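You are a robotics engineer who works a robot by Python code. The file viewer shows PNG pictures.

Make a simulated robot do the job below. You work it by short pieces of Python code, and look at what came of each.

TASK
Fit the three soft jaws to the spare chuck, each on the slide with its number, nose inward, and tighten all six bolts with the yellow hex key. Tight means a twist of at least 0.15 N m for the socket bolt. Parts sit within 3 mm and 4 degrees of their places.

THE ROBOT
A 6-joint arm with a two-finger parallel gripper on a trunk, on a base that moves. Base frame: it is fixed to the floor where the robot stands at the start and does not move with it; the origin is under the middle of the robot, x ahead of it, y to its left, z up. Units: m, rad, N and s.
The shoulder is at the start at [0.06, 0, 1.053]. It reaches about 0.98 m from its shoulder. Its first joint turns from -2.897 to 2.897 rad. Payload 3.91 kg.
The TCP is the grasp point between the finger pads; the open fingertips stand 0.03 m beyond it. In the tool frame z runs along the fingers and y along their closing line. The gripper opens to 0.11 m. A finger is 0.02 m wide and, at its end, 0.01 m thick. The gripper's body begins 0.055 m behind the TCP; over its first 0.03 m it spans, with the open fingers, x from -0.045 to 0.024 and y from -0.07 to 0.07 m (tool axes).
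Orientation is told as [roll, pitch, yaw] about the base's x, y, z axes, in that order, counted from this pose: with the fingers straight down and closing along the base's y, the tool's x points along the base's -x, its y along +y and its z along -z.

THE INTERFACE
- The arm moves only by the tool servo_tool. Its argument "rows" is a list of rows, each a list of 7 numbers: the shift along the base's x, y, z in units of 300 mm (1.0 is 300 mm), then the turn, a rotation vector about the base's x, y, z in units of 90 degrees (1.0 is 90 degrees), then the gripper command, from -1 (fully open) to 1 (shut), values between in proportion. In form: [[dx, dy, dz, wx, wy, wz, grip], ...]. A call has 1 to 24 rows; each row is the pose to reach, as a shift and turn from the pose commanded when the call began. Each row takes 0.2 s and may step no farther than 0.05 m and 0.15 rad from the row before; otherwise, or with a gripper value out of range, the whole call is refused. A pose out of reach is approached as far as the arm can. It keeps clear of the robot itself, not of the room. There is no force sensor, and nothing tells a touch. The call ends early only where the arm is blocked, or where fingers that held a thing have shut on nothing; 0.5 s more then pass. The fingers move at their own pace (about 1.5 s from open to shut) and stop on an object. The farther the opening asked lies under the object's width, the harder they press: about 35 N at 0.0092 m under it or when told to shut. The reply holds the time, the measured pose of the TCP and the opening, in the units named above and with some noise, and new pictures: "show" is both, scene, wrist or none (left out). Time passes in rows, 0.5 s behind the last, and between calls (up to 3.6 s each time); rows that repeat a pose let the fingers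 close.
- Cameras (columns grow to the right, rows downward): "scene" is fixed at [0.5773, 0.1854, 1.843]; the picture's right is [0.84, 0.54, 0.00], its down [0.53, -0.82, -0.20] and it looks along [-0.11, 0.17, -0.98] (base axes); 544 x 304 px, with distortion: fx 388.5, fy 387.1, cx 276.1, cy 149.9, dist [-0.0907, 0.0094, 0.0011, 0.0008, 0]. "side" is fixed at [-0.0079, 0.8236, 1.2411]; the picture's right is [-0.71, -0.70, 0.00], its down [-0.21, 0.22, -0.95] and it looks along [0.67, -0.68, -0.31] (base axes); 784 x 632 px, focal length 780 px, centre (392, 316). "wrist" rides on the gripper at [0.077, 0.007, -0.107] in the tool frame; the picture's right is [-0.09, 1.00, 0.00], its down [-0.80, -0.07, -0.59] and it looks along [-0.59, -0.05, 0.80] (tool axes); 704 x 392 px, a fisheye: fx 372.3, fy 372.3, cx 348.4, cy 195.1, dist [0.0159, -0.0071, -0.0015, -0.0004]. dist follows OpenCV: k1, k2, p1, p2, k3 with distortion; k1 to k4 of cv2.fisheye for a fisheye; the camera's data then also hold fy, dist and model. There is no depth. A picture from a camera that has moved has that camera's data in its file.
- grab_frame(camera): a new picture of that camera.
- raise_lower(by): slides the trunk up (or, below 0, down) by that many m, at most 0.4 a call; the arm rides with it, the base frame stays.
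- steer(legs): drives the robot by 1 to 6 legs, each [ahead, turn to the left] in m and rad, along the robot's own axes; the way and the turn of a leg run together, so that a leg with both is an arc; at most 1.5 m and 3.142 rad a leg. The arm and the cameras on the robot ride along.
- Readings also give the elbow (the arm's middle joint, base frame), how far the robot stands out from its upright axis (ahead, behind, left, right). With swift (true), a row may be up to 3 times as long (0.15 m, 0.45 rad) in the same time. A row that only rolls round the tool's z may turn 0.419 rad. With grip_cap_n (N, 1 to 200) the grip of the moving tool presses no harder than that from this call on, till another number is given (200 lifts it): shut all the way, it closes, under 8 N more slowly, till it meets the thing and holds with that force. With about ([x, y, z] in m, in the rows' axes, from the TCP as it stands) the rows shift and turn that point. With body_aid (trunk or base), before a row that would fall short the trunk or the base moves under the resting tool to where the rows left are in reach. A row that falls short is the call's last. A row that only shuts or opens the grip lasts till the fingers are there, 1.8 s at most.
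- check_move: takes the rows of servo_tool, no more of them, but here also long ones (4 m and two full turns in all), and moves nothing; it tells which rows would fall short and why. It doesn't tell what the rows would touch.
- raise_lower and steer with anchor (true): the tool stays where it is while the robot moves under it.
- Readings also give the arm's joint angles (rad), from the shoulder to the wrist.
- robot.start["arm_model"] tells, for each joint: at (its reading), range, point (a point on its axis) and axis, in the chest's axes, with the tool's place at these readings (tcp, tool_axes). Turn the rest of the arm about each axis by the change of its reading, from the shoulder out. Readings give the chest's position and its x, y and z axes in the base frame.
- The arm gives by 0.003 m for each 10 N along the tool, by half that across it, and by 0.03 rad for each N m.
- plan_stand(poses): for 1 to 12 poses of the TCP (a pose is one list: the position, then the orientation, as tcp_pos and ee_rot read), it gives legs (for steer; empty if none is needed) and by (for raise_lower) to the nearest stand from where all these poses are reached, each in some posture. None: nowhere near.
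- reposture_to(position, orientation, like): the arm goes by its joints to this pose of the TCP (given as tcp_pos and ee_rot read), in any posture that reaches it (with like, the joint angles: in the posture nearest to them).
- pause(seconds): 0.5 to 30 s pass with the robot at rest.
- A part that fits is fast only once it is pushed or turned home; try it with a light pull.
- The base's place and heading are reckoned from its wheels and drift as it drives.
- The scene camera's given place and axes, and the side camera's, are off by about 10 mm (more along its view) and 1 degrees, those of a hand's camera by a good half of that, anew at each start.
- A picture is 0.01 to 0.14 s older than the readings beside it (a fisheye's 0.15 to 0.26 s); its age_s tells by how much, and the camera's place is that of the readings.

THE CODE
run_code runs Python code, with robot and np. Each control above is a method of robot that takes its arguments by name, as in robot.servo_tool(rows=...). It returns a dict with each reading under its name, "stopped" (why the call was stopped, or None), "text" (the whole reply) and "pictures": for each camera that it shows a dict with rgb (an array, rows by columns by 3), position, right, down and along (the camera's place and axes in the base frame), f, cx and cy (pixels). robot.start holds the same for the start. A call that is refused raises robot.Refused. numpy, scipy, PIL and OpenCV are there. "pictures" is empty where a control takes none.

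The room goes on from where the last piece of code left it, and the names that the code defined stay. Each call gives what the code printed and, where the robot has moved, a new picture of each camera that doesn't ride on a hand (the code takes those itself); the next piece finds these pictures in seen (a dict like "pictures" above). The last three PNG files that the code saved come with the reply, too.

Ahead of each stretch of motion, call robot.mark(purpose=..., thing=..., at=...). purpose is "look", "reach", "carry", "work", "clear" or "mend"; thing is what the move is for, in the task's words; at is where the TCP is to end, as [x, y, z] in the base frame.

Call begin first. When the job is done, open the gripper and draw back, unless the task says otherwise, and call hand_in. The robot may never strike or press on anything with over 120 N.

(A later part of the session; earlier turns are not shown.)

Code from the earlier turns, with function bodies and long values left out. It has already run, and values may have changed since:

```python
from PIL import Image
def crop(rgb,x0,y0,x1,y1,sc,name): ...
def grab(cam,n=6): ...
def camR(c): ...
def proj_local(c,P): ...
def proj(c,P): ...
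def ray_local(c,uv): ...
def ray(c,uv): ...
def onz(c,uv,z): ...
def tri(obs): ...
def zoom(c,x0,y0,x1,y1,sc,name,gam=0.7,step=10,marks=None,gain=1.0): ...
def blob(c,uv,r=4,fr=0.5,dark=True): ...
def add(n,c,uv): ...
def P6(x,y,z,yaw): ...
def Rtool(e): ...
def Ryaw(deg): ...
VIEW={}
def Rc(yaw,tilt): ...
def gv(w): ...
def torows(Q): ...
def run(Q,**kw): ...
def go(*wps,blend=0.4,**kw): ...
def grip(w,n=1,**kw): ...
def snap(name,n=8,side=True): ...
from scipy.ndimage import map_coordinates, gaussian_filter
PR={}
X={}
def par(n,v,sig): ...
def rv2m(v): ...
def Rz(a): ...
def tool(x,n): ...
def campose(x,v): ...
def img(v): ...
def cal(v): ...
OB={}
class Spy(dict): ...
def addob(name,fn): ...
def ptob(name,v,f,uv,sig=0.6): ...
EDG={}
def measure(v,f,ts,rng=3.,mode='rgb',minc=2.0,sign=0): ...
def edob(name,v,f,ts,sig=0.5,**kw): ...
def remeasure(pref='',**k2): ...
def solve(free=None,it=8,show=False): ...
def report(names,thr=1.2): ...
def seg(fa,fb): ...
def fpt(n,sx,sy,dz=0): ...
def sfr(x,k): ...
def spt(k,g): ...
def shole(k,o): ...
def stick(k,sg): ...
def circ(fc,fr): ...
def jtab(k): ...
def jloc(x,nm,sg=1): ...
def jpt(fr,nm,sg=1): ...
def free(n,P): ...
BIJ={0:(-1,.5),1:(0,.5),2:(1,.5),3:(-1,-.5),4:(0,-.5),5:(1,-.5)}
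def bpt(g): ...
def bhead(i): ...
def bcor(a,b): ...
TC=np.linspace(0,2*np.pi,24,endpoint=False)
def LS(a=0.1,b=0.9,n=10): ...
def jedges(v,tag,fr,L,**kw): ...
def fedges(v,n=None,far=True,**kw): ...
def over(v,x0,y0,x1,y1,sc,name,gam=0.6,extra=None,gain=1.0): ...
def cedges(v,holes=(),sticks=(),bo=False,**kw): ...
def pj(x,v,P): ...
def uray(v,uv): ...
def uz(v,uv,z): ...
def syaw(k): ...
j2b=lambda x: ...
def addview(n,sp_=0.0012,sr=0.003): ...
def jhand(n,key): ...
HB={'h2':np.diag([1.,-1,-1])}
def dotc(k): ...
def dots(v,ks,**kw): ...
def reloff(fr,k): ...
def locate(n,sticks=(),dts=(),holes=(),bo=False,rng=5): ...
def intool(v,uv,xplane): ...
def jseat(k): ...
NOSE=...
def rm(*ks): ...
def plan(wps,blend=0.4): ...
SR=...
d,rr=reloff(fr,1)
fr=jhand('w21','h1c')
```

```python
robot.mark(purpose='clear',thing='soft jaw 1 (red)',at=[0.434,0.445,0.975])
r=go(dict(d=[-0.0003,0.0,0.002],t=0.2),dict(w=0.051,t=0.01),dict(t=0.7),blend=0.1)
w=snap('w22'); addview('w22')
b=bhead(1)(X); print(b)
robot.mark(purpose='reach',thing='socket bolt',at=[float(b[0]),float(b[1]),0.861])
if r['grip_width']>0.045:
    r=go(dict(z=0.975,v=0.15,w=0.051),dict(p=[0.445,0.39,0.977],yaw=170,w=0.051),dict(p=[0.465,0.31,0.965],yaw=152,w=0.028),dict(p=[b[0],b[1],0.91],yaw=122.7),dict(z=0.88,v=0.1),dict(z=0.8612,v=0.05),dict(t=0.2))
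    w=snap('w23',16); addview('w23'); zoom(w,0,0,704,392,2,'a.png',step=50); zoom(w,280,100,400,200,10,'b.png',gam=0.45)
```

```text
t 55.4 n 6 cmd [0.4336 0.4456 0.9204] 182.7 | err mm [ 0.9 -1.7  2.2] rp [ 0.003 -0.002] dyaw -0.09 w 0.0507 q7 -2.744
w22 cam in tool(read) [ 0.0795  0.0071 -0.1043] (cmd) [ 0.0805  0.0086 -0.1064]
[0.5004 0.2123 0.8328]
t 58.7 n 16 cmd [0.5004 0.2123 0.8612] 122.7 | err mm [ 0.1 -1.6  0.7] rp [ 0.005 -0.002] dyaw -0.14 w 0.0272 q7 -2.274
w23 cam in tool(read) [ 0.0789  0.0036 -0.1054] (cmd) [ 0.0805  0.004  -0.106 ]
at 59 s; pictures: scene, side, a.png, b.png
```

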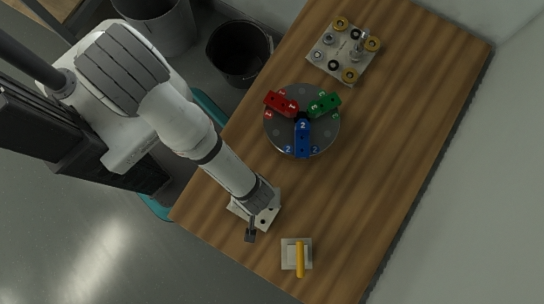

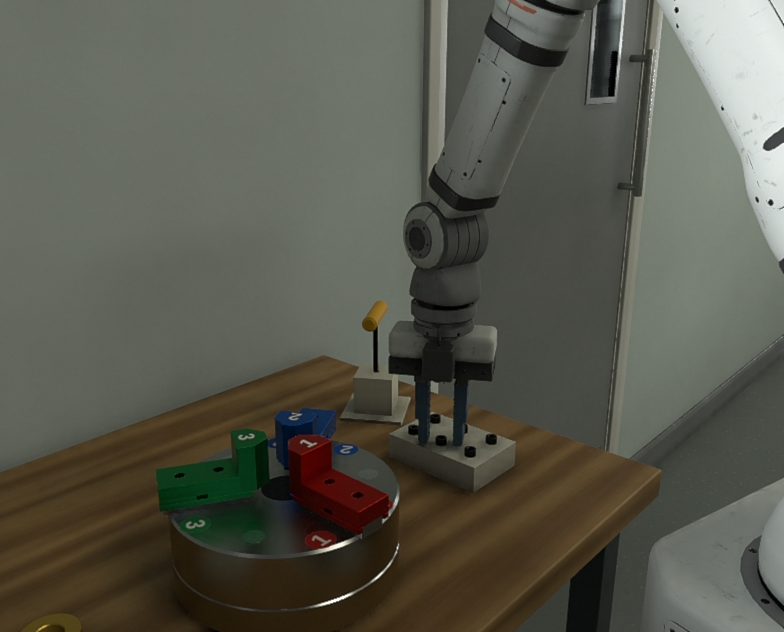

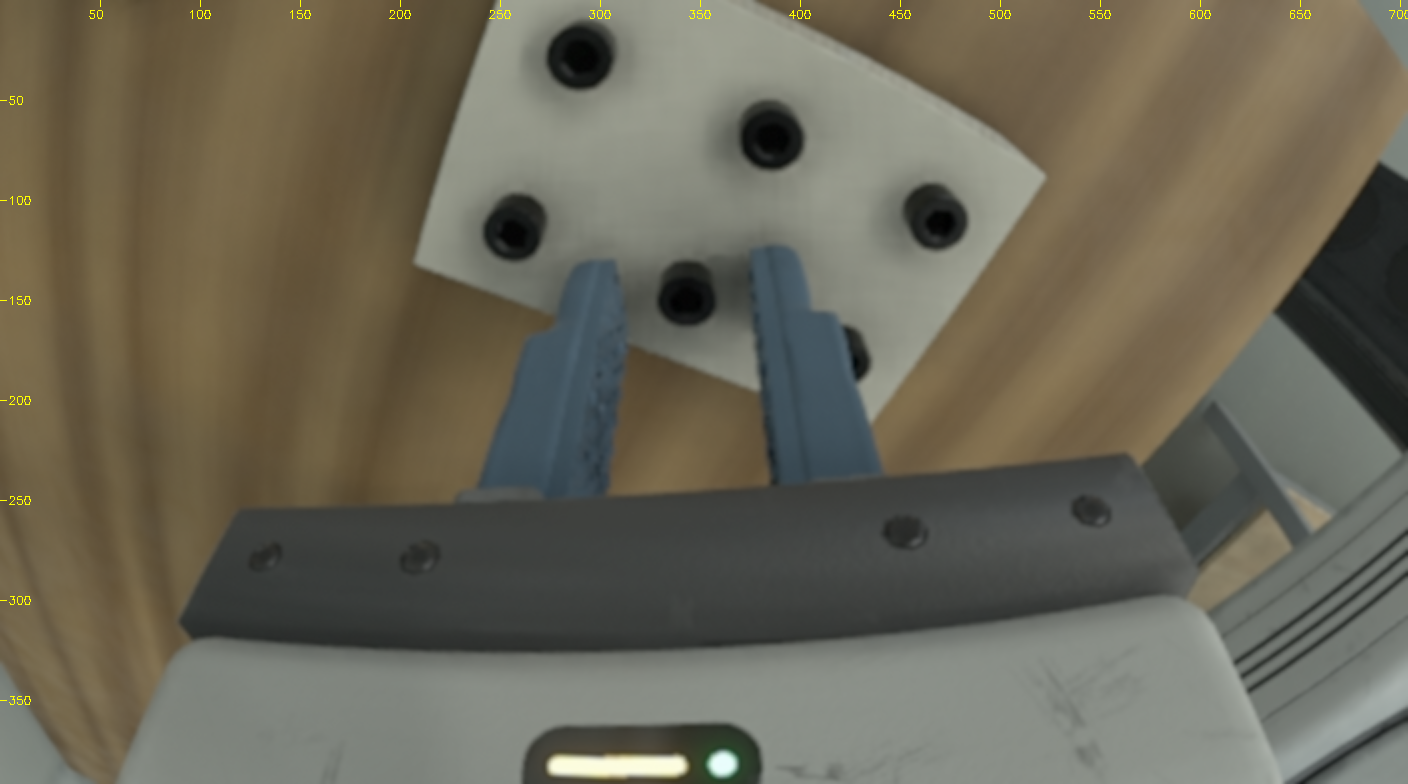

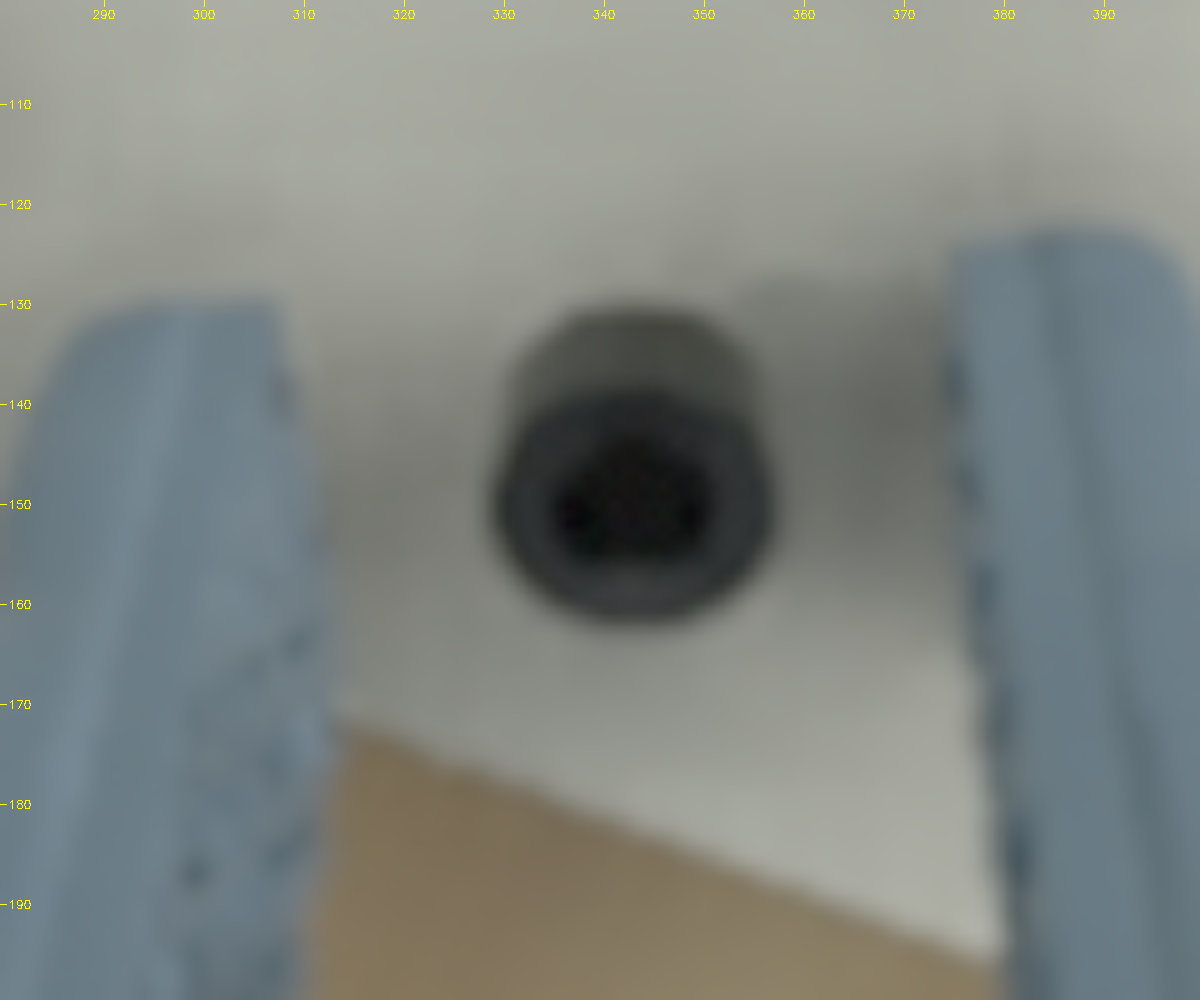

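```python
par('bh',[0.0065,0.008],[.001,.001])
for i in range(6): par('bo%d'%i,[0,0],0.0004)
def bbase(i): return lambda x:bpt(lambda x:[BIJ[i][0]*x['bls'][0]+x['bo%d'%i][0],BIJ[i][1]*x['bls'][0]+x['bo%d'%i][1],0])(x)
def btop(i): return lambda x:bbase(i)(x)+[0,0,x['bh'][1]]
def headedges(v,tag,ftop,fbase=None,**kw):
    e=ftop(X)-campose(X,v)[0]; a=np.arctan2(e[1],e[0])
    edob(tag+'t',v,circ(ftop,lambda x:x['bh'][0]),a+np.linspace(-1.5,1.5,13),0.5,mode='lum',**kw)
    if fbase: edob(tag+'b',v,circ(fbase,lambda x:x['bh'][0]),a+np.pi+np.linspace(-1.3,1.3,11),0.6,mode='lum',**kw)
for i in(1,2,3,4,5): headedges('w23','B%d'%i,btop(i),bbase(i),rng=5)
for nm,a,b,t in [('e1',(-1,-1),(-1,1),LS(.05,.9)),('e2',(1,1),(-1,1),LS(.03,.22,6)),('e3',(1,1),(1,-1),LS(.05,.8))]: edob(nm,'w23',seg(bcor(*a),bcor(*b)),t,0.5,rng=5)
locate('w22',[(2,-1)],[1,3]); jedges('w22','J1',jseat(1),NOSE[2:],rng=3)
jedges('sd:w23','J1',jseat(1),[e for e in SR if e[0]!='tailb'],rng=2.5)
solve(); remeasure('w23/',rng=2); solve(); report(['he','blk','bls','bh','bo1','o1','tp_w23'],1.6)
p,R=tool(X,'w23'); print('head top in tool',R.T@(btop(1)(X)-p),'world',btop(1)(X)-p)
def rect(v,c,half=0.009,n=300,f=None):
    s_=np.linspace(-half,half,n); gx,gy=np.meshgrid(s_,-s_)
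    u=pj(X,v,np.c_[gx.ravel()+c[0],gy.ravel()+c[1],np.full(n*n,c[2])])
    g=(img(v)['f32'] if f is None else f)@np.array([.3,.59,.11])
    return map_coordinates(g,[u[:,1],u[:,0]],order=3,mode='nearest').reshape(n,n)
ims=[rect('w23',btop(i)(X)) for i in(1,2,3,4,5)]
print([ (round(a[150,150],1),round(a[150,230],1)) for a in ims])
Image.fromarray(np.clip(np.hstack(ims)*12,0,255).astype(np.uint8)).save('a.png')
over('w23',200,0,540,230,4,'b.png')
```

```text
tp [ 0.34  1.17 -1.5   0.98  0.5   1.61] rms {'K2-1': 0.6, 'D1': 0.3, 'D3': 0.2}
he [ 2.13  2.52 -5.41  1.8  -6.41  2.64] +- [0.3  0.16 0.48 1.56 1.88 1.37]
blk [501.25 191.78 829.04  46.11] +- [0.47 0.62 0.6  2.52]
bls [39.99 59.99 40.08  3.71] +- [0.21 0.26 0.19 0.42]
bh [6.18 7.89] +- [0.07 0.34]
bo1 [0.05 0.03] +- [0.15 0.2 ]
o1 [-0.09 -0.21 -1.97] +- [0.2  0.14 2.58]
tp_w23 [ 0.27  0.61  1.44 -0.13 -0.21  0.71] +- [0.54 0.7  0.6  2.74 2.64 2.43]
bad [('w15/J3sh1tip1', 2.2), ('w16/J3sh1tip1', 2.2), ('w18/J1sh1tip1', 2.1), ('w17/J3tail1wall01', 2.0), ('w20/J1sh1tip1', 1.7)]
head top in tool [-0.0006 -0.      0.0264] world [-0.0004  0.0005 -0.0264]
[(np.float64(0.9), np.float64(6.2)), (np.float64(0.9), np.float64(10.6)), (np.float64(0.8), np.float64(15.1)), (np.float64(0.9), np.float64(5.8)), (np.float64(1.2), np.float64(9.3))]
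at 59 s; pictures: a.png, b.png
```

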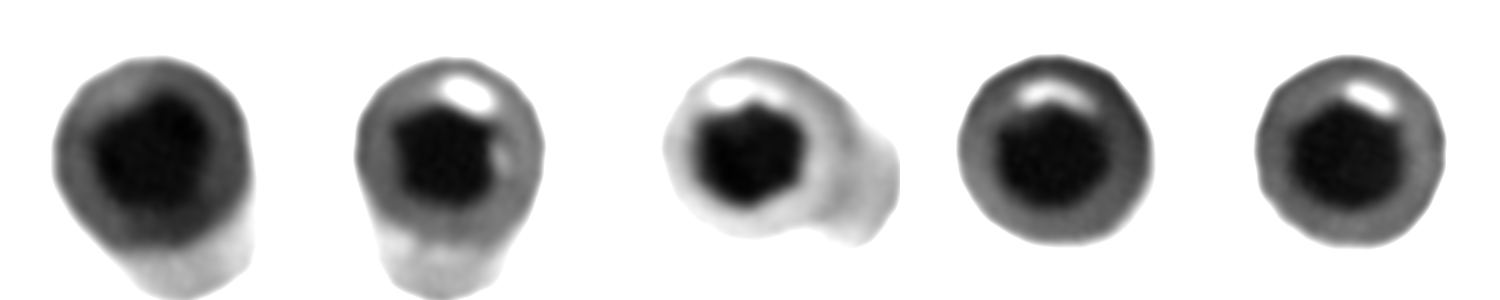

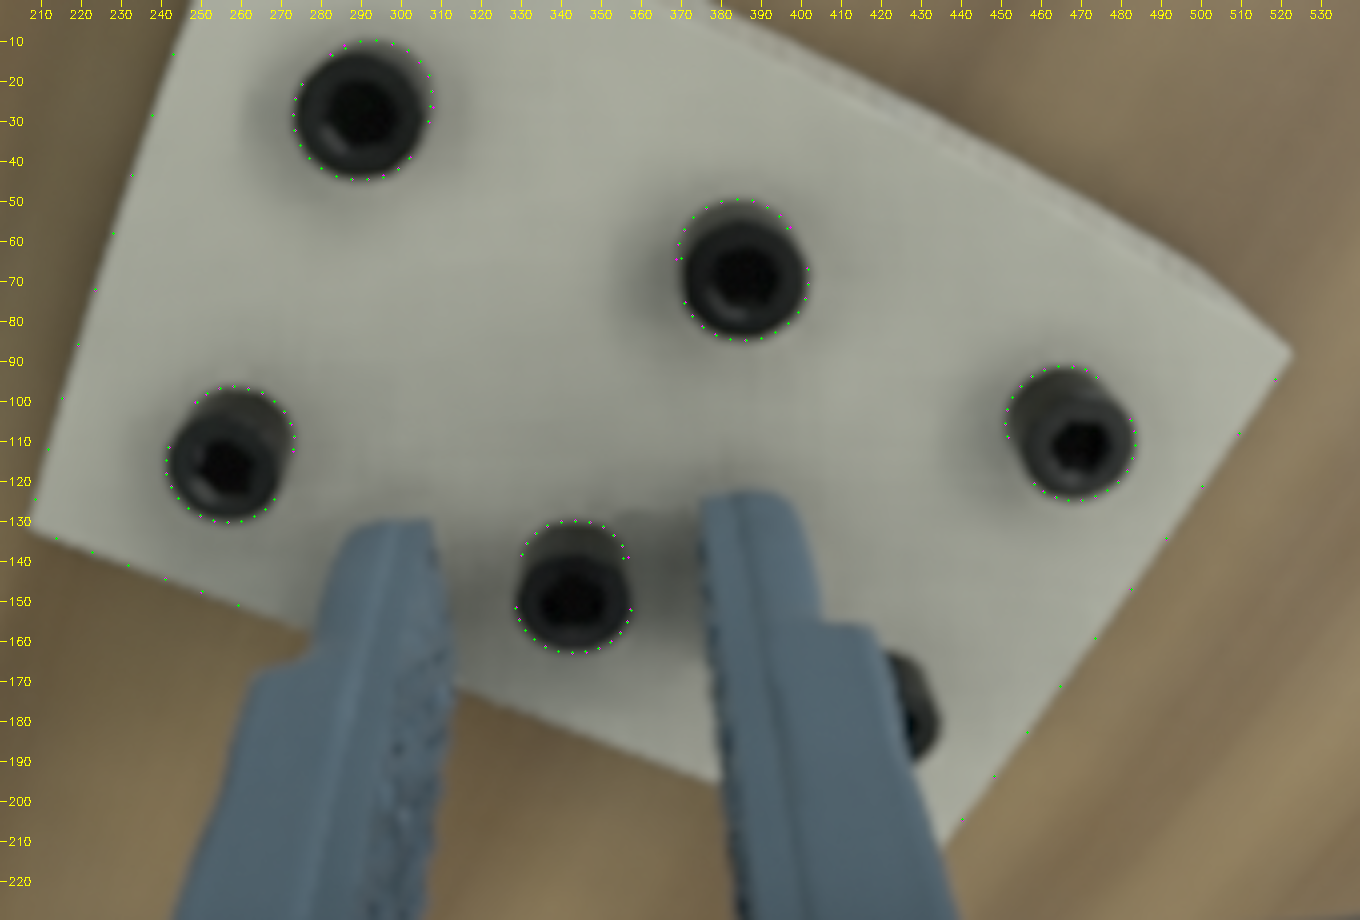

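```python
def hexang(v,c,r0=0.0026,r1=0.0040,show=False):
    g=img(v)['f32']@np.array([.3,.59,.11]); th=np.linspace(0,2*np.pi,120,endpoint=False); rs=np.linspace(0.0012,0.0052,41); c=np.array(c,float).copy()
    for it in range(4):
        P=c+np.stack([np.outer(np.cos(th),rs),np.outer(np.sin(th),rs),np.zeros((120,41))],-1)
        u=pj(X,v,P.reshape(-1,3)); I=map_coordinates(g,[u[:,1],u[:,0]],order=3,mode='nearest').reshape(120,41)
        lo=np.median(I[:,:6]); hi=gaussian_filter(I[:,(rs>0.0042)&(rs<0.0049)].mean(1),8,mode='wrap')
        N=np.clip(((I-lo)/(hi-lo)[:,None]-0.15)/0.6,0,1); N[:,rs>0.0045]=1
        rad=rs[0]+(1-N).sum(1)*(rs[1]-rs[0])
        h1=2*(rad*np.exp(1j*th)).mean(); c[:2]+=np.clip([h1.real,h1.imag],-.0007,.0007)
    h6=2*(rad*np.exp(6j*th)).mean()
    return round(np.degrees(np.angle(h6))/6%60,1),round(abs(h6)*1000,3),round(rad.mean()*1000,2),round(float(np.sqrt(np.mean([abs(2*(rad*np.exp(k*1j*th)).mean())**2 for k in(5,7)]))*1000),3),c
for i in(1,2,3,4,5): print(i,hexang('w23',btop(i)(X)))
for i in(0,3): print(i,hexang('w13',btop(i)(X)))
print(X['fin'])
r=go(dict(d=[-0.0003,0.0004,-0.003],t=0.2),blend=0.2)
r=grip(0.0,2)
w=snap('w24',8,side=False); addview('w24')
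tg=jpt(jseat(2),'hi')(X)
robot.mark(purpose='carry',thing='socket bolt',at=[float(tg[0]),float(tg[1]),0.945])
if 0.009<r['grip_width']<0.015:
    r=go(dict(d=[0,0,0.03],v=0.04),dict(d=[0,0,0.015],v=0.06),dict(t=0.1))
    w=snap('w25',12); addview('w25')
    im=np.hstack([zoom(VIEW[n],290,90,400,200,6,None,gam=0.45) for n in('w24','w25')]); Image.fromarray(im).save('a.png'); zoom(w['side'],390,350,500,460,9,'b.png')
```

```text
1 (np.float64(6.3), np.float64(0.041), np.float64(3.49), 0.099, array([0.5005, 0.2116, 0.8369]))
2 (np.float64(31.9), np.float64(0.149), np.float64(3.06), 0.07, array([0.54  , 0.2132, 0.8369]))
3 (np.float64(25.9), np.float64(0.118), np.float64(3.18), 0.03, array([0.4622, 0.1697, 0.8369]))
4 (np.float64(31.8), np.float64(0.06), np.float64(3.2), 0.058, array([0.5023, 0.1713, 0.8369]))
5 (np.float64(33.4), np.float64(0.089), np.float64(3.31), 0.053, array([0.5418, 0.1732, 0.8369]))
0 (np.float64(33.2), np.float64(0.043), np.float64(3.23), 0.022, array([0.4602, 0.2098, 0.8369]))
3 (np.float64(18.5), np.float64(0.015), np.float64(3.1), 0.055, array([0.4619, 0.1696, 0.8369]))
[0.0095 0.0298 0.0006]
t 59.4 n 2 cmd [0.5001 0.2127 0.8582] 122.7 | err mm [ 1.1 -1.1  2.1] rp [ 0.004 -0.002] dyaw -0.14 w 0.0271 q7 -2.276
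t 60.4 n 2 cmd [0.5001 0.2127 0.8582] 122.7 | err mm [ 1.  -1.2  2. ] rp [ 0.002 -0.001] dyaw -0.03 w 0.0123 q7 -2.276
w24 cam in tool(read) [ 0.0796  0.0059 -0.106 ] (cmd) [ 0.0812  0.0055 -0.1079]
t 62.3 n 8 cmd [0.5001 0.2127 0.9032] 122.7 | err mm [-0.8 -0.8  0.4] rp [ 0.004 -0.005] dyaw -0.09 w 0.0122 q7 -2.276
w25 cam in tool(read) [ 0.0804  0.0049 -0.1081] (cmd) [ 0.0812  0.0056 -0.1081]
at 62 s; pictures: scene, side, a.png, b.png
```

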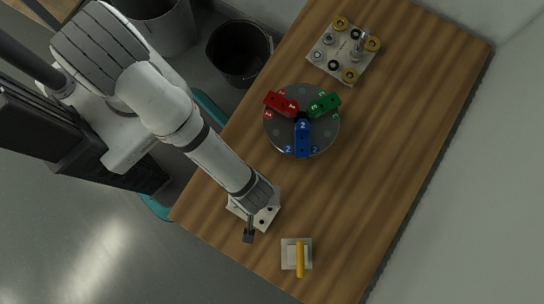

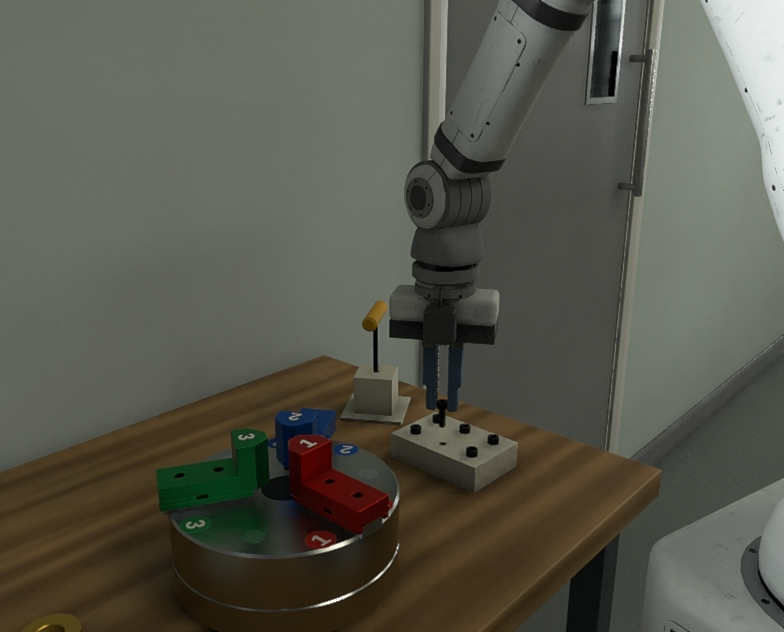

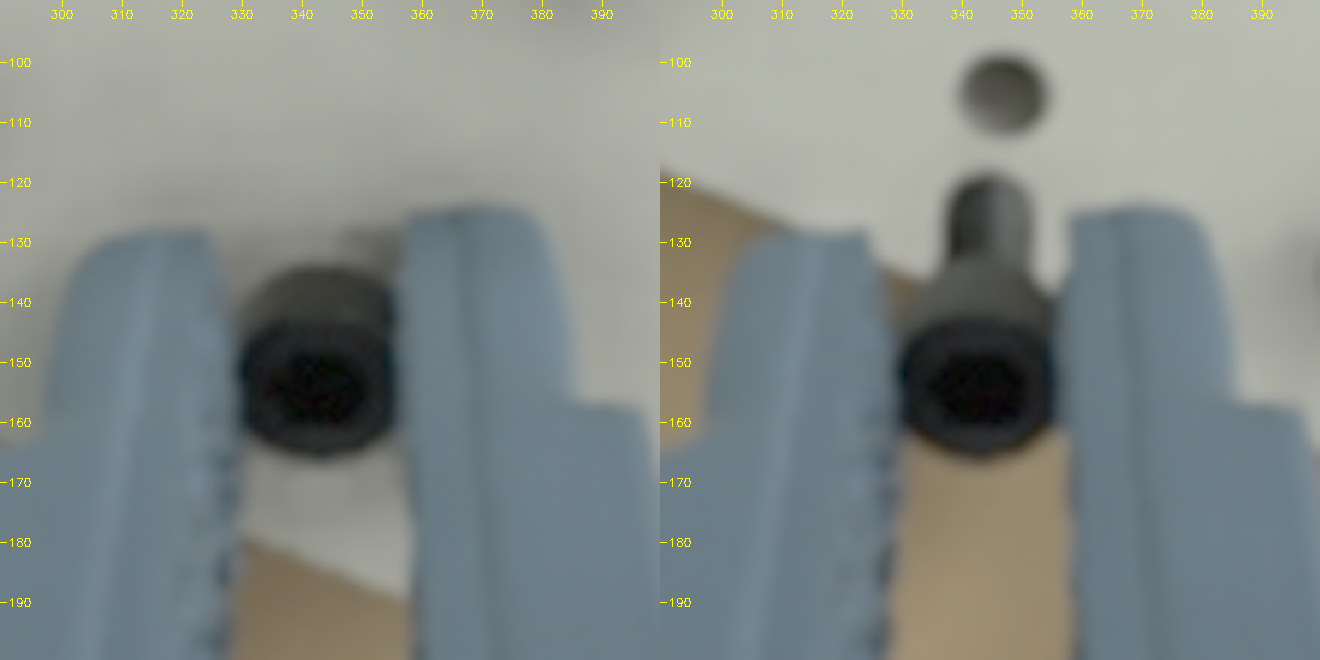

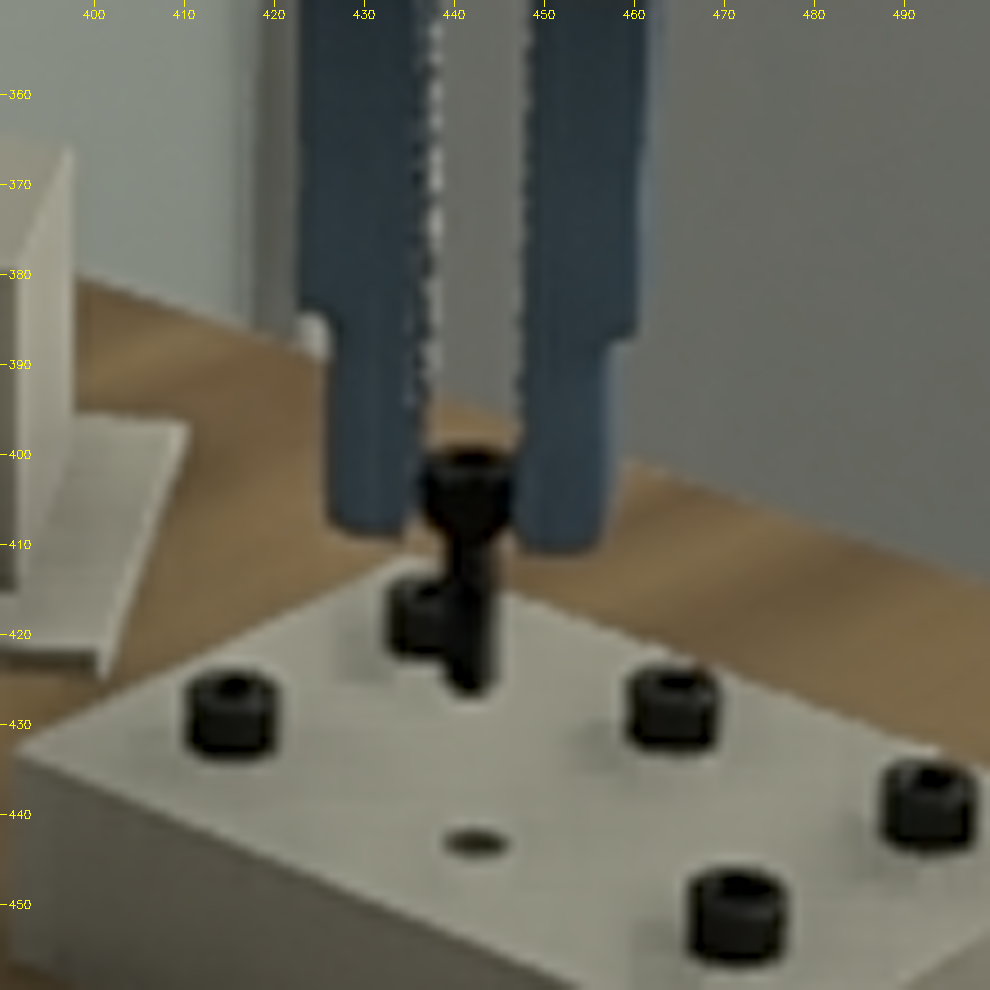

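```python
par('bsh',[0.0036,0.019,0.022,0.002],[.001,.004,.004,.001]) # shank radius, length to the taper, full length, tip radius
def bhand(n,key,dz):
    def f(x):
        p,R=tool(x,n); h=x[key]; ax=np.array([h[3],h[4],1.]); return p+R@(h[:3]+ax*dz(x))
    return f
def tang(v,fc,fr_,sg):
    def f(x):
        c=fc(x); e=c-campose(x,v)[0]; n=np.array([-e[1],e[0],0])/np.hypot(e[0],e[1]); return c+sg*fr_(x)*n
    return f
def boltfit(n,key,side=False,rng=3,tip=True):
    top=bhand(n,key,lambda x:0); base=bhand(n,key,lambda x:x['bh'][1]); sh=bhand(n,key,lambda x:x['bh'][1]+x['bsh'][1]); tp_=bhand(n,key,lambda x:x['bh'][1]+x['bsh'][2])
    v=n; e=top(X)-campose(X,v)[0]; a=np.arctan2(e[1],e[0])
    edob('Bt',v,circ(top,lambda x:x['bh'][0]),a+np.linspace(-1.,1.,11),0.5,mode='lum',rng=rng)
    if tip:
        edob('Bs',v,circ(sh,lambda x:x['bsh'][0]),a+np.pi+np.linspace(-1.5,1.5,11),0.5,mode='rgb',rng=rng)
    if side:
        v='sd:'+n; e=top(X)-campose(X,v)[0]; a=np.arctan2(e[1],e[0])
        edob('Bt',v,circ(top,lambda x:x['bh'][0]),a+np.linspace(-.7,.7,5),0.5,mode='lum',rng=rng)
        edob('Bp',v,circ(tp_,lambda x:x['bsh'][3]),a+np.pi+np.linspace(-.4,.4,3),0.5,mode='lum',rng=rng)
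        for sg in(1,-1): edob('Bl%d'%sg,v,seg(tang(v,base,lambda x:x['bsh'][0],sg),tang(v,sh,lambda x:x['bsh'][0],sg)),LS(.25,.9,6),0.4,mode='lum',rng=2)
    return top,tp_
par('q1',[-0.0003,0,0.0238,0,0],[.002,.0003,.001,.02,.005])
top,tp_=boltfit('w25','q1',True); rm('sd:w25/Bl1')
solve(['q1','bsh','tp_w25']); remeasure('w25/',rng=2); solve(['q1','bsh','tp_w25']); report(['q1','bsh','tp_w25'],2.3)
Image.fromarray(np.hstack([over('w25',310,100,380,180,10,None,gam=.45),over('sd:w25',420,390,465,440,16,None,gam=.45)])).save('a.png')
print(hexang('w25',top(X)),hexang('w24',bhand('w24','q1',lambda x:0)(X)))
```

```text
q1 [-0.69  0.07 23.31 -6.3   4.48] +- [ 0.46  0.13  0.69 18.4   4.17]
bsh [ 3.73 20.94 22.21  2.  ] +- [0.2  1.27 0.72 0.99]
tp_w25 [ 0.63  0.19  0.57 -0.03  0.01 -0.  ] +- [0.75 0.92 0.89 2.99 2.98 3.  ]
bad []
(np.float64(25.1), np.float64(0.093), np.float64(3.41), 0.099, array([0.4995, 0.2127, 0.8809])) (np.float64(23.2), np.float64(0.16), np.float64(3.37), 0.111, array([0.5007, 0.2121, 0.8369]))
at 62 s; pictures: a.png
```

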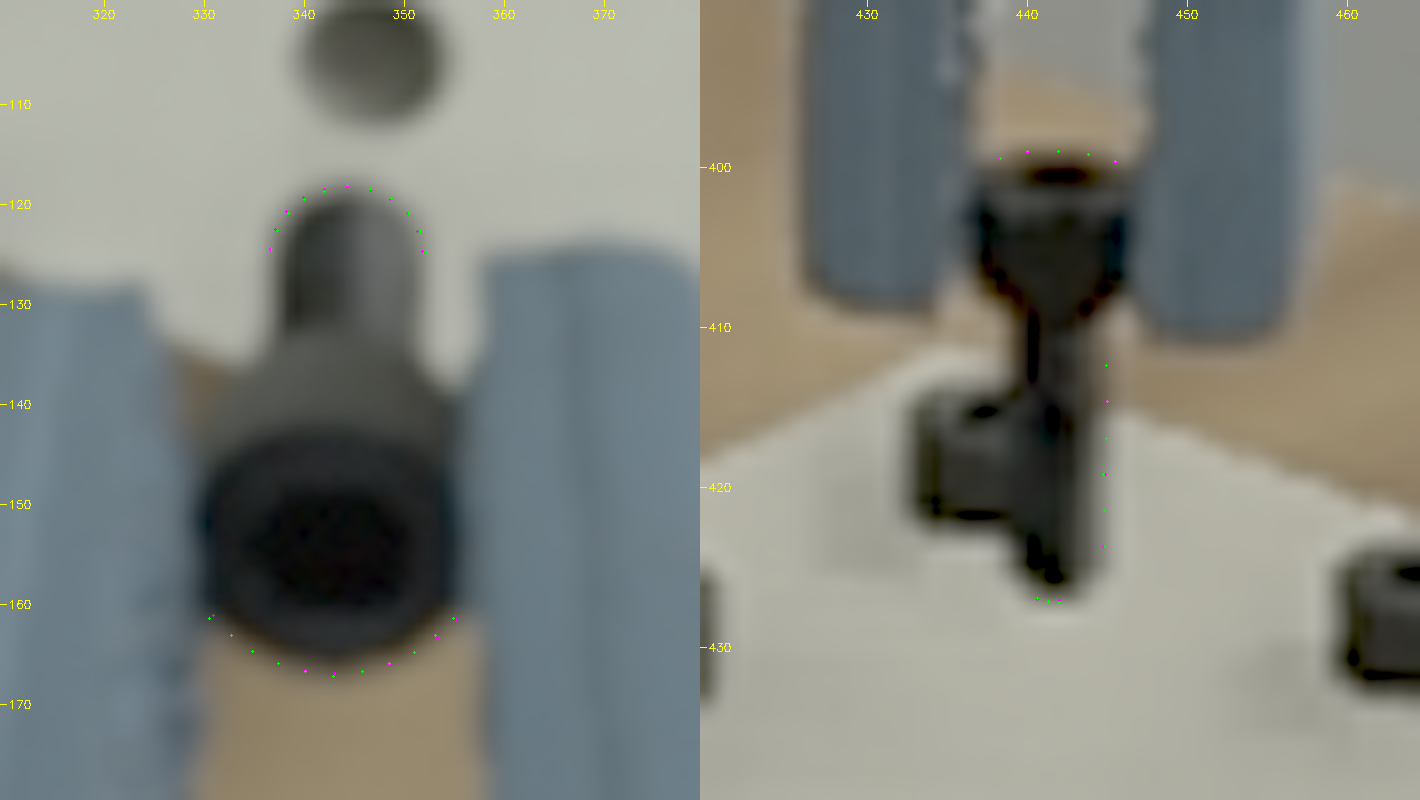

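```python
def tipvec(key): h=X[key]; return h[:3]+np.array([h[3],h[4],1.])*(X['bh'][1]+X['bsh'][2])
tg=jpt(jseat(2),'hi')(X)-Ryaw(122.7)@tipvec('q1'); print(tg)
r=go(dict(p=[0.504,0.29,0.975]),dict(p=[tg[0],tg[1],0.977],v=0.16),dict(z=tg[2]+0.004,v=0.03),dict(t=0.2),blend=0.5)
w=snap('w26',10); addview('w26'); zoom(w,0,0,704,392,2,'a.png',step=50); zoom(w['side'],240,330,370,450,8,'b.png')
```

```text
[0.5103 0.3988 0.9607]
t 64.8 n 12 cmd [0.5103 0.3988 0.9647] 122.7 | err mm [-0.4 -0.4 -0.4] rp [ 0.004 -0.005] dyaw -0.09 w 0.0122 q7 -1.866
w26 cam in tool(read) [ 0.0802  0.0043 -0.1066] (cmd) [ 0.0808  0.0046 -0.1058]
at 65 s; pictures: scene, side, a.png, b.png
```

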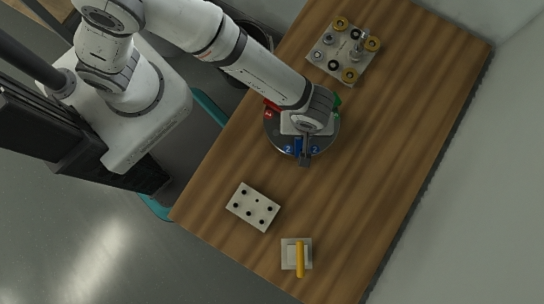

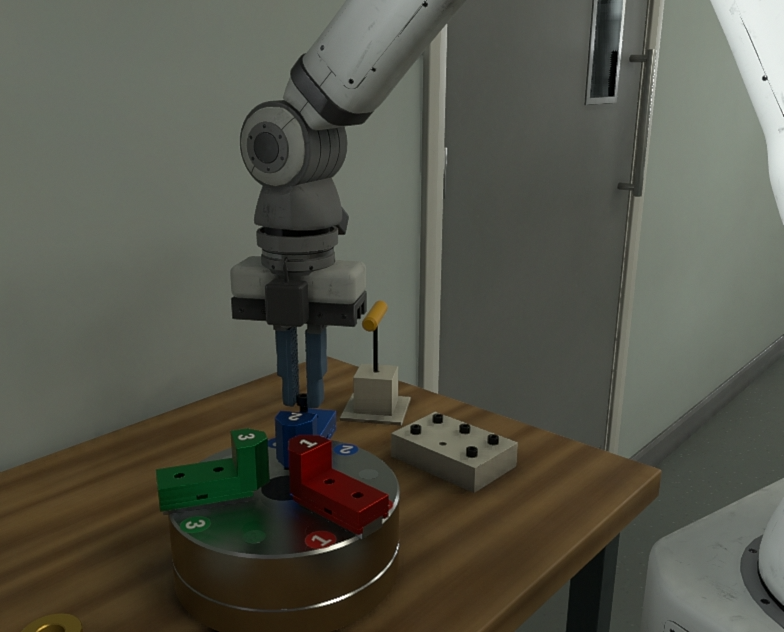

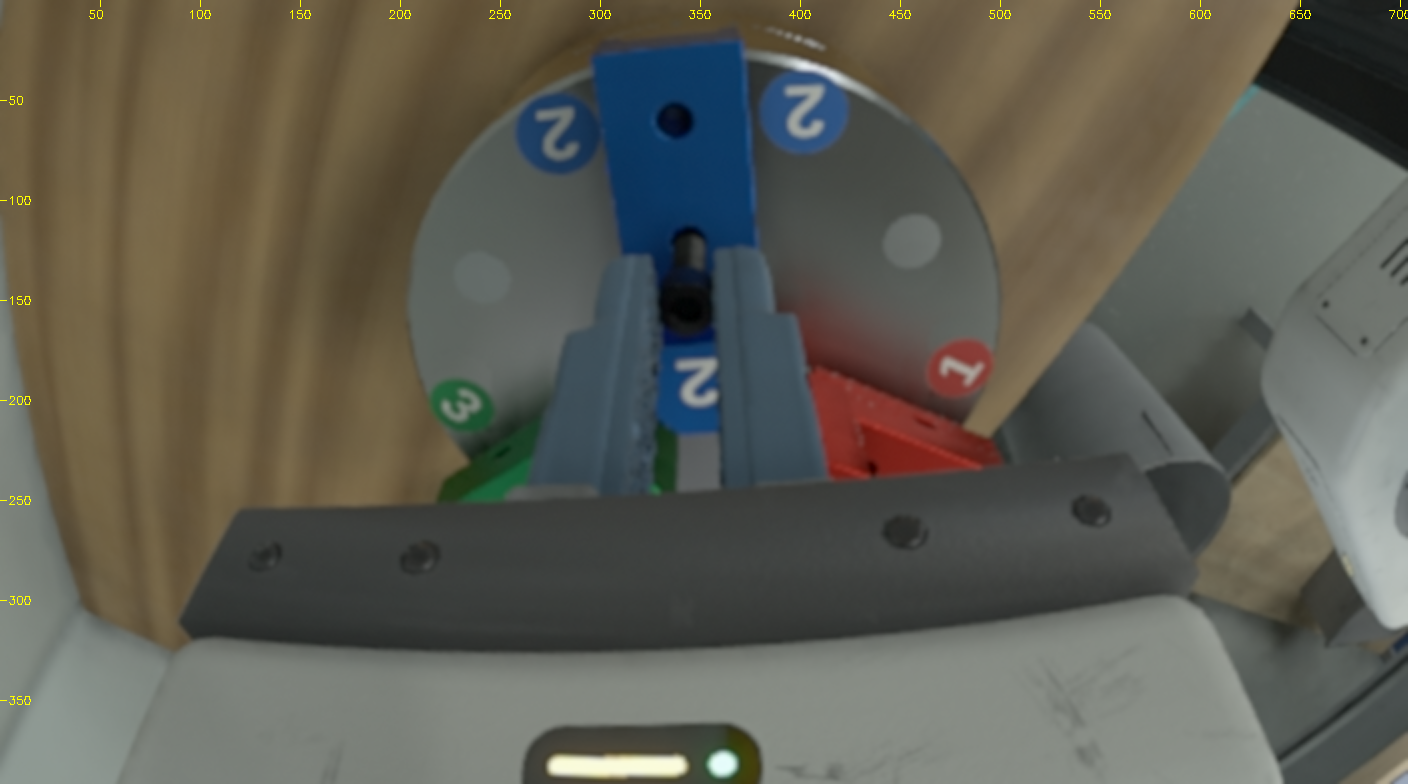

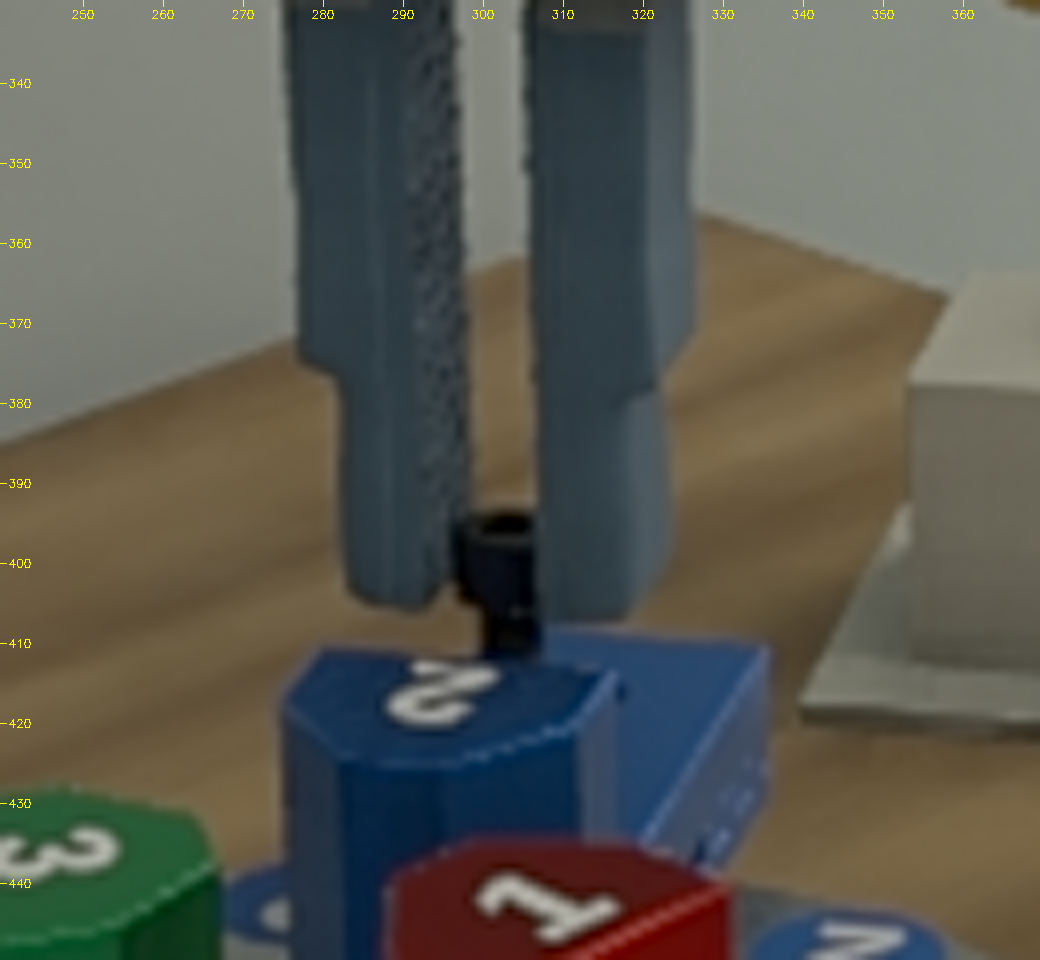

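```python
nxt={1:2,2:3,3:1}; prv={1:3,2:1,3:2}
def locjaw(n,k,inner=True):
    st=[(k,1),(k,-1)]+([(prv[k],1),(nxt[k],-1)] if inner else [])
    cedges(n,[],st,False,rng=5); dots(n,[k,prv[k]],rng=5); solve(['tp_'+n],it=5)
    jedges(n,'J%d'%k,jseat(k),[('tail',1,'tail',-1),('tail',1,'wall0',1,.05,.6 if inner else .2),('tail',-1,'wall0',-1,.05,.6 if inner else .2)],rng=3)
    remeasure(n+'/',rng=2); solve(['tp_'+n],it=5)
    print('tp',(X['tp_'+n]*1000).round(2),'rms',{kk.split('/')[1]:round(float(np.sqrt(np.mean(fn(X)**2))),1) for kk,(fn,u) in OB.items() if kk.startswith(n+'/')})
def holetg(k,o):
    a=jpt(jseat(k),'ho' if o else 'hi')(X); b=shole(k,o)(X); return np.r_[(a[:2]+b[:2])/2,a[2]]
locjaw('w26',2)
p,R=tool(X,'w26'); tip=p+R@tipvec('q1'); print('hole - tip',(holetg(2,0)-tip)*1000)
over('w26',300,90,390,190,10,'a.png',gam=.5,extra=np.vstack([circ(jpt(jseat(2),'hi'),lambda x:.0042)(X,TC),circ(bhand('w26','q1',lambda x:.0288),lambda x:.0037)(X,TC),circ(bhand('w26','q1',lambda x:0),lambda x:.0062)(X,TC)]))
```

```text
tp [ 0.57  0.09  1.35 -0.94 -2.35  1.85] rms {'K21': 0.7, 'K2-1': 0.7, 'K11': 0.3, 'K3-1': 0.6, 'D2': 0.3, 'D1': 0.2, 'J2tail1tail-1': 0.4, 'J2tail1wall01': 0.9, 'J2tail-1wall0-1': 1.1}
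hole - tip [ 0.1625  0.4535 -5.0009]
at 65 s; pictures: a.png
```

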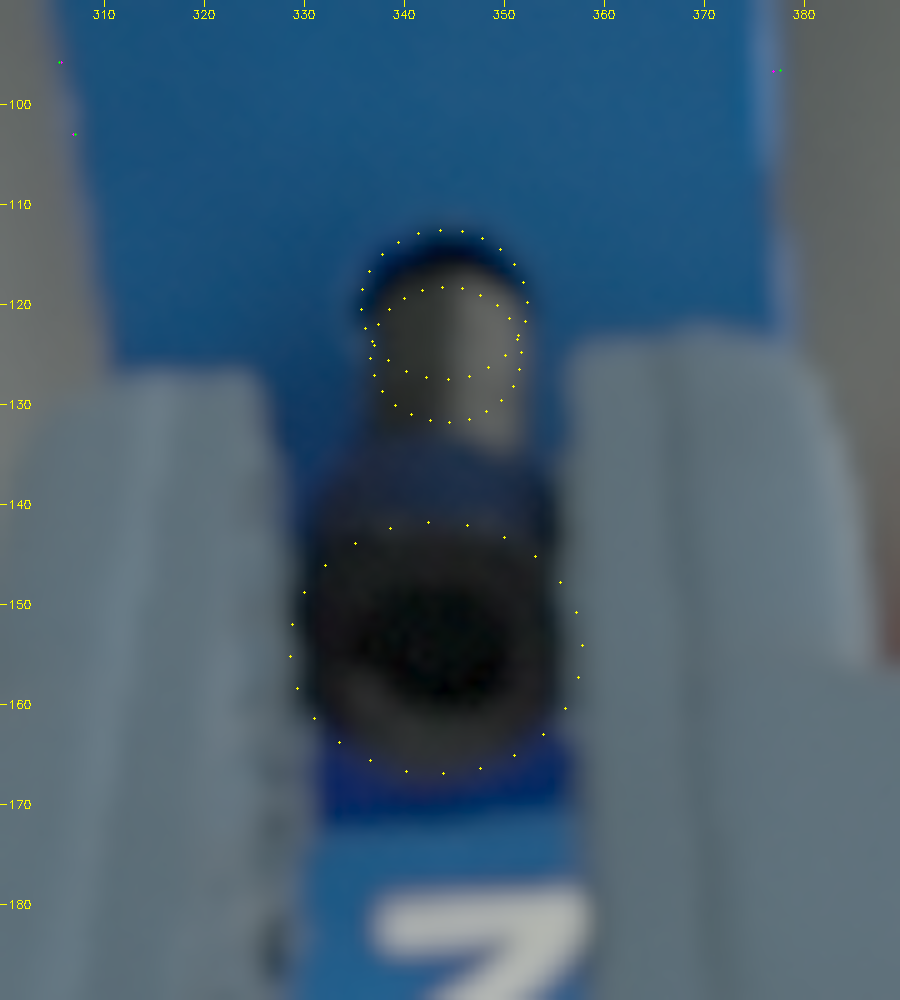

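```python
def bview(n,key,k,o):
    return over(n,300,90,390,190,7,None,gam=.5,extra=np.vstack([circ(jpt(jseat(k),'ho' if o else 'hi'),lambda x:.0043)(X,TC),circ(bhand(n,key,lambda x:0),lambda x:.0064)(X,TC)]))
r=go(dict(d=[0.0002,0.0005,-0.003],t=0.2),dict(d=[0,0,-0.007],v=0.02),dict(t=0.15),blend=0.3)
w=snap('w27',8); addview('w27'); locjaw('w27',2)
p,R=tool(X,'w27'); tip=p+R@tipvec('q1'); print('hole - tip',(holetg(2,0)-tip)*1000)
Image.fromarray(np.hstack([bview(n,'q1',2,0) for n in('w26','w27')])).save('a.png')
```

```text
t 65.9 n 5 cmd [0.5105 0.3993 0.9547] 122.7 | err mm [ 0.7 -0.9  2.8] rp [ 0.004 -0.005] dyaw -0.09 w 0.0122 q7 -1.862
w27 cam in tool(read) [ 0.0784  0.0047 -0.1054] (cmd) [ 0.0801  0.0043 -0.1078]
tp [-0.74  0.38 -1.49 -0.65 -1.71  0.92] rms {'K21': 0.5, 'K2-1': 0.7, 'K11': 0.4, 'K3-1': 0.7, 'D2': 0.3, 'D1': 0.3, 'J2tail1tail-1': 0.2, 'J2tail1wall01': 0.8, 'J2tail-1wall0-1': 0.8}
hole - tip [0.1763 0.1689 4.6419]
at 66 s; pictures: scene, side, a.png
```

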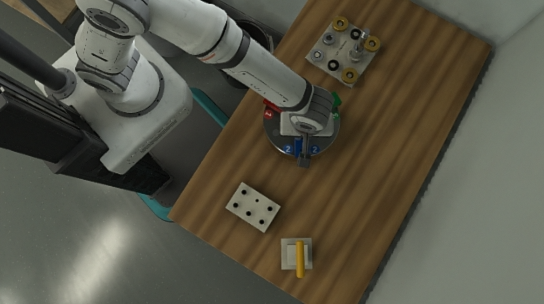

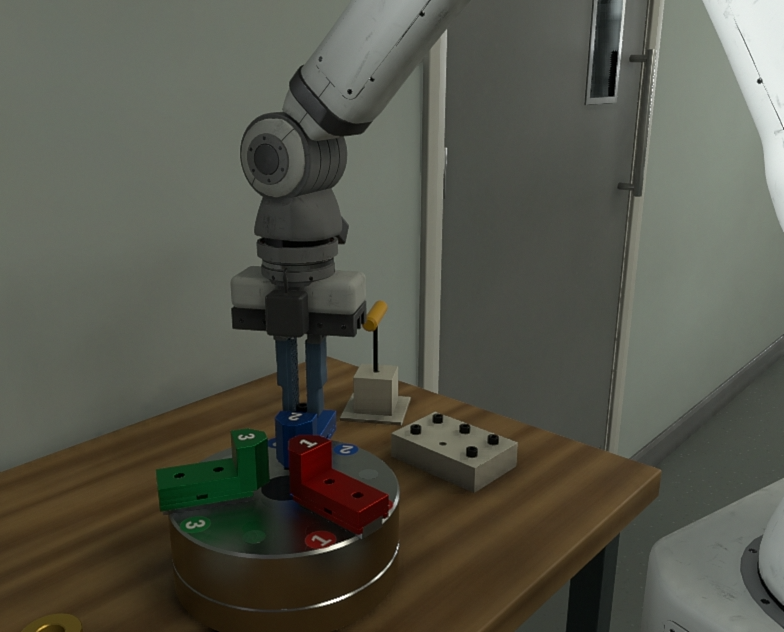

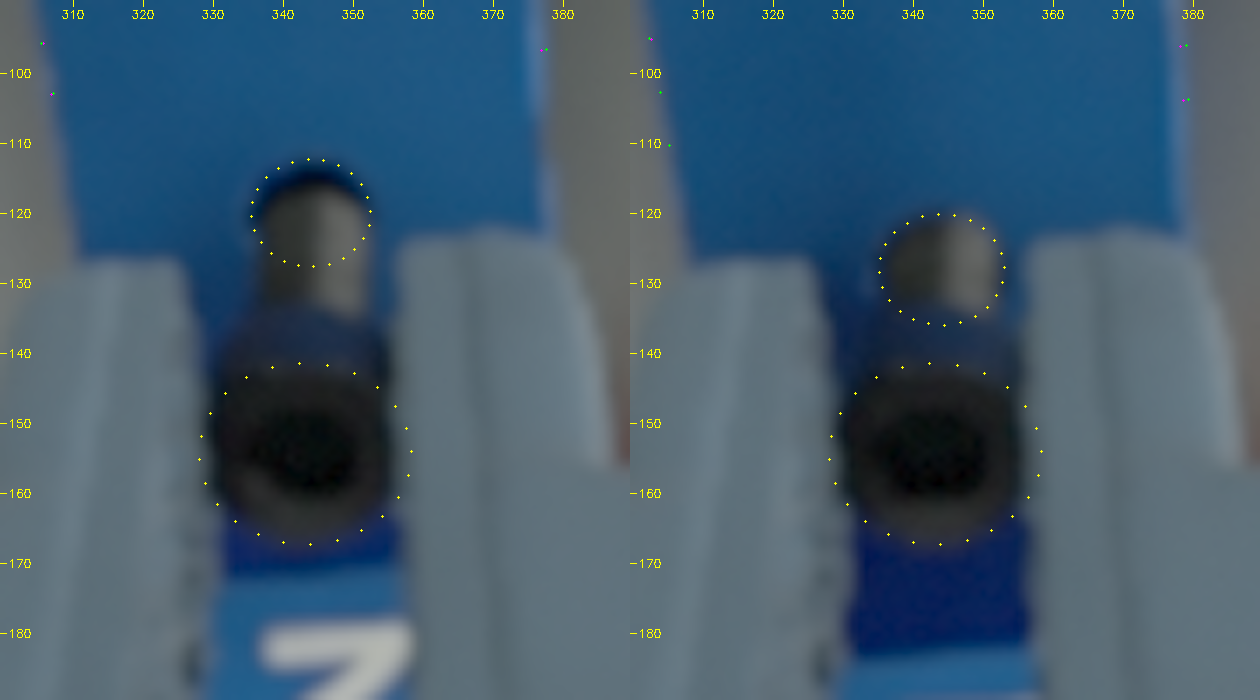

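```python
r=go(dict(d=[0.0001,0.0001,-0.0145],v=0.02),dict(t=0.15),blend=0.3)
w=snap('w28',12); addview('w28'); locjaw('w28',2)
p,R=tool(X,'w28'); tip=p+R@tipvec('q1'); print('hole - tip',(holetg(2,0)-tip)*1000)
print(hexang('w28',bhand('w28','q1',lambda x:0)(X)),bhand('w28','q1',lambda x:0)(X))
Image.fromarray(np.hstack([bview(n,'q1',2,0) for n in('w27','w28')])).save('a.png')
```

```text
t 67.2 n 6 cmd [0.5106 0.3994 0.9402] 122.7 | err mm [-0.5  0.1  2.7] rp [ 0.004 -0.005] dyaw -0.09 w 0.0122 q7 -1.864
w28 cam in tool(read) [ 0.0808  0.0054 -0.1059] (cmd) [ 0.0809  0.0055 -0.1082]
tp [ 0.09 -0.36 -0.16 -0.68 -2.48  1.68] rms {'K21': 0.6, 'K2-1': 0.6, 'K11': 0.4, 'K3-1': 0.6, 'D2': 0.3, 'D1': 0.2, 'J2tail1tail-1': 0.3, 'J2tail1wall01': 0.8, 'J2tail-1wall0-1': 1.0}
hole - tip [ 0.4086 -0.2191 17.9101]
(np.float64(56.9), np.float64(0.027), np.float64(3.32), 0.137, array([0.5095, 0.4003, 0.9194])) [0.5097 0.3997 0.9194]
at 67 s; pictures: scene, side, a.png
```

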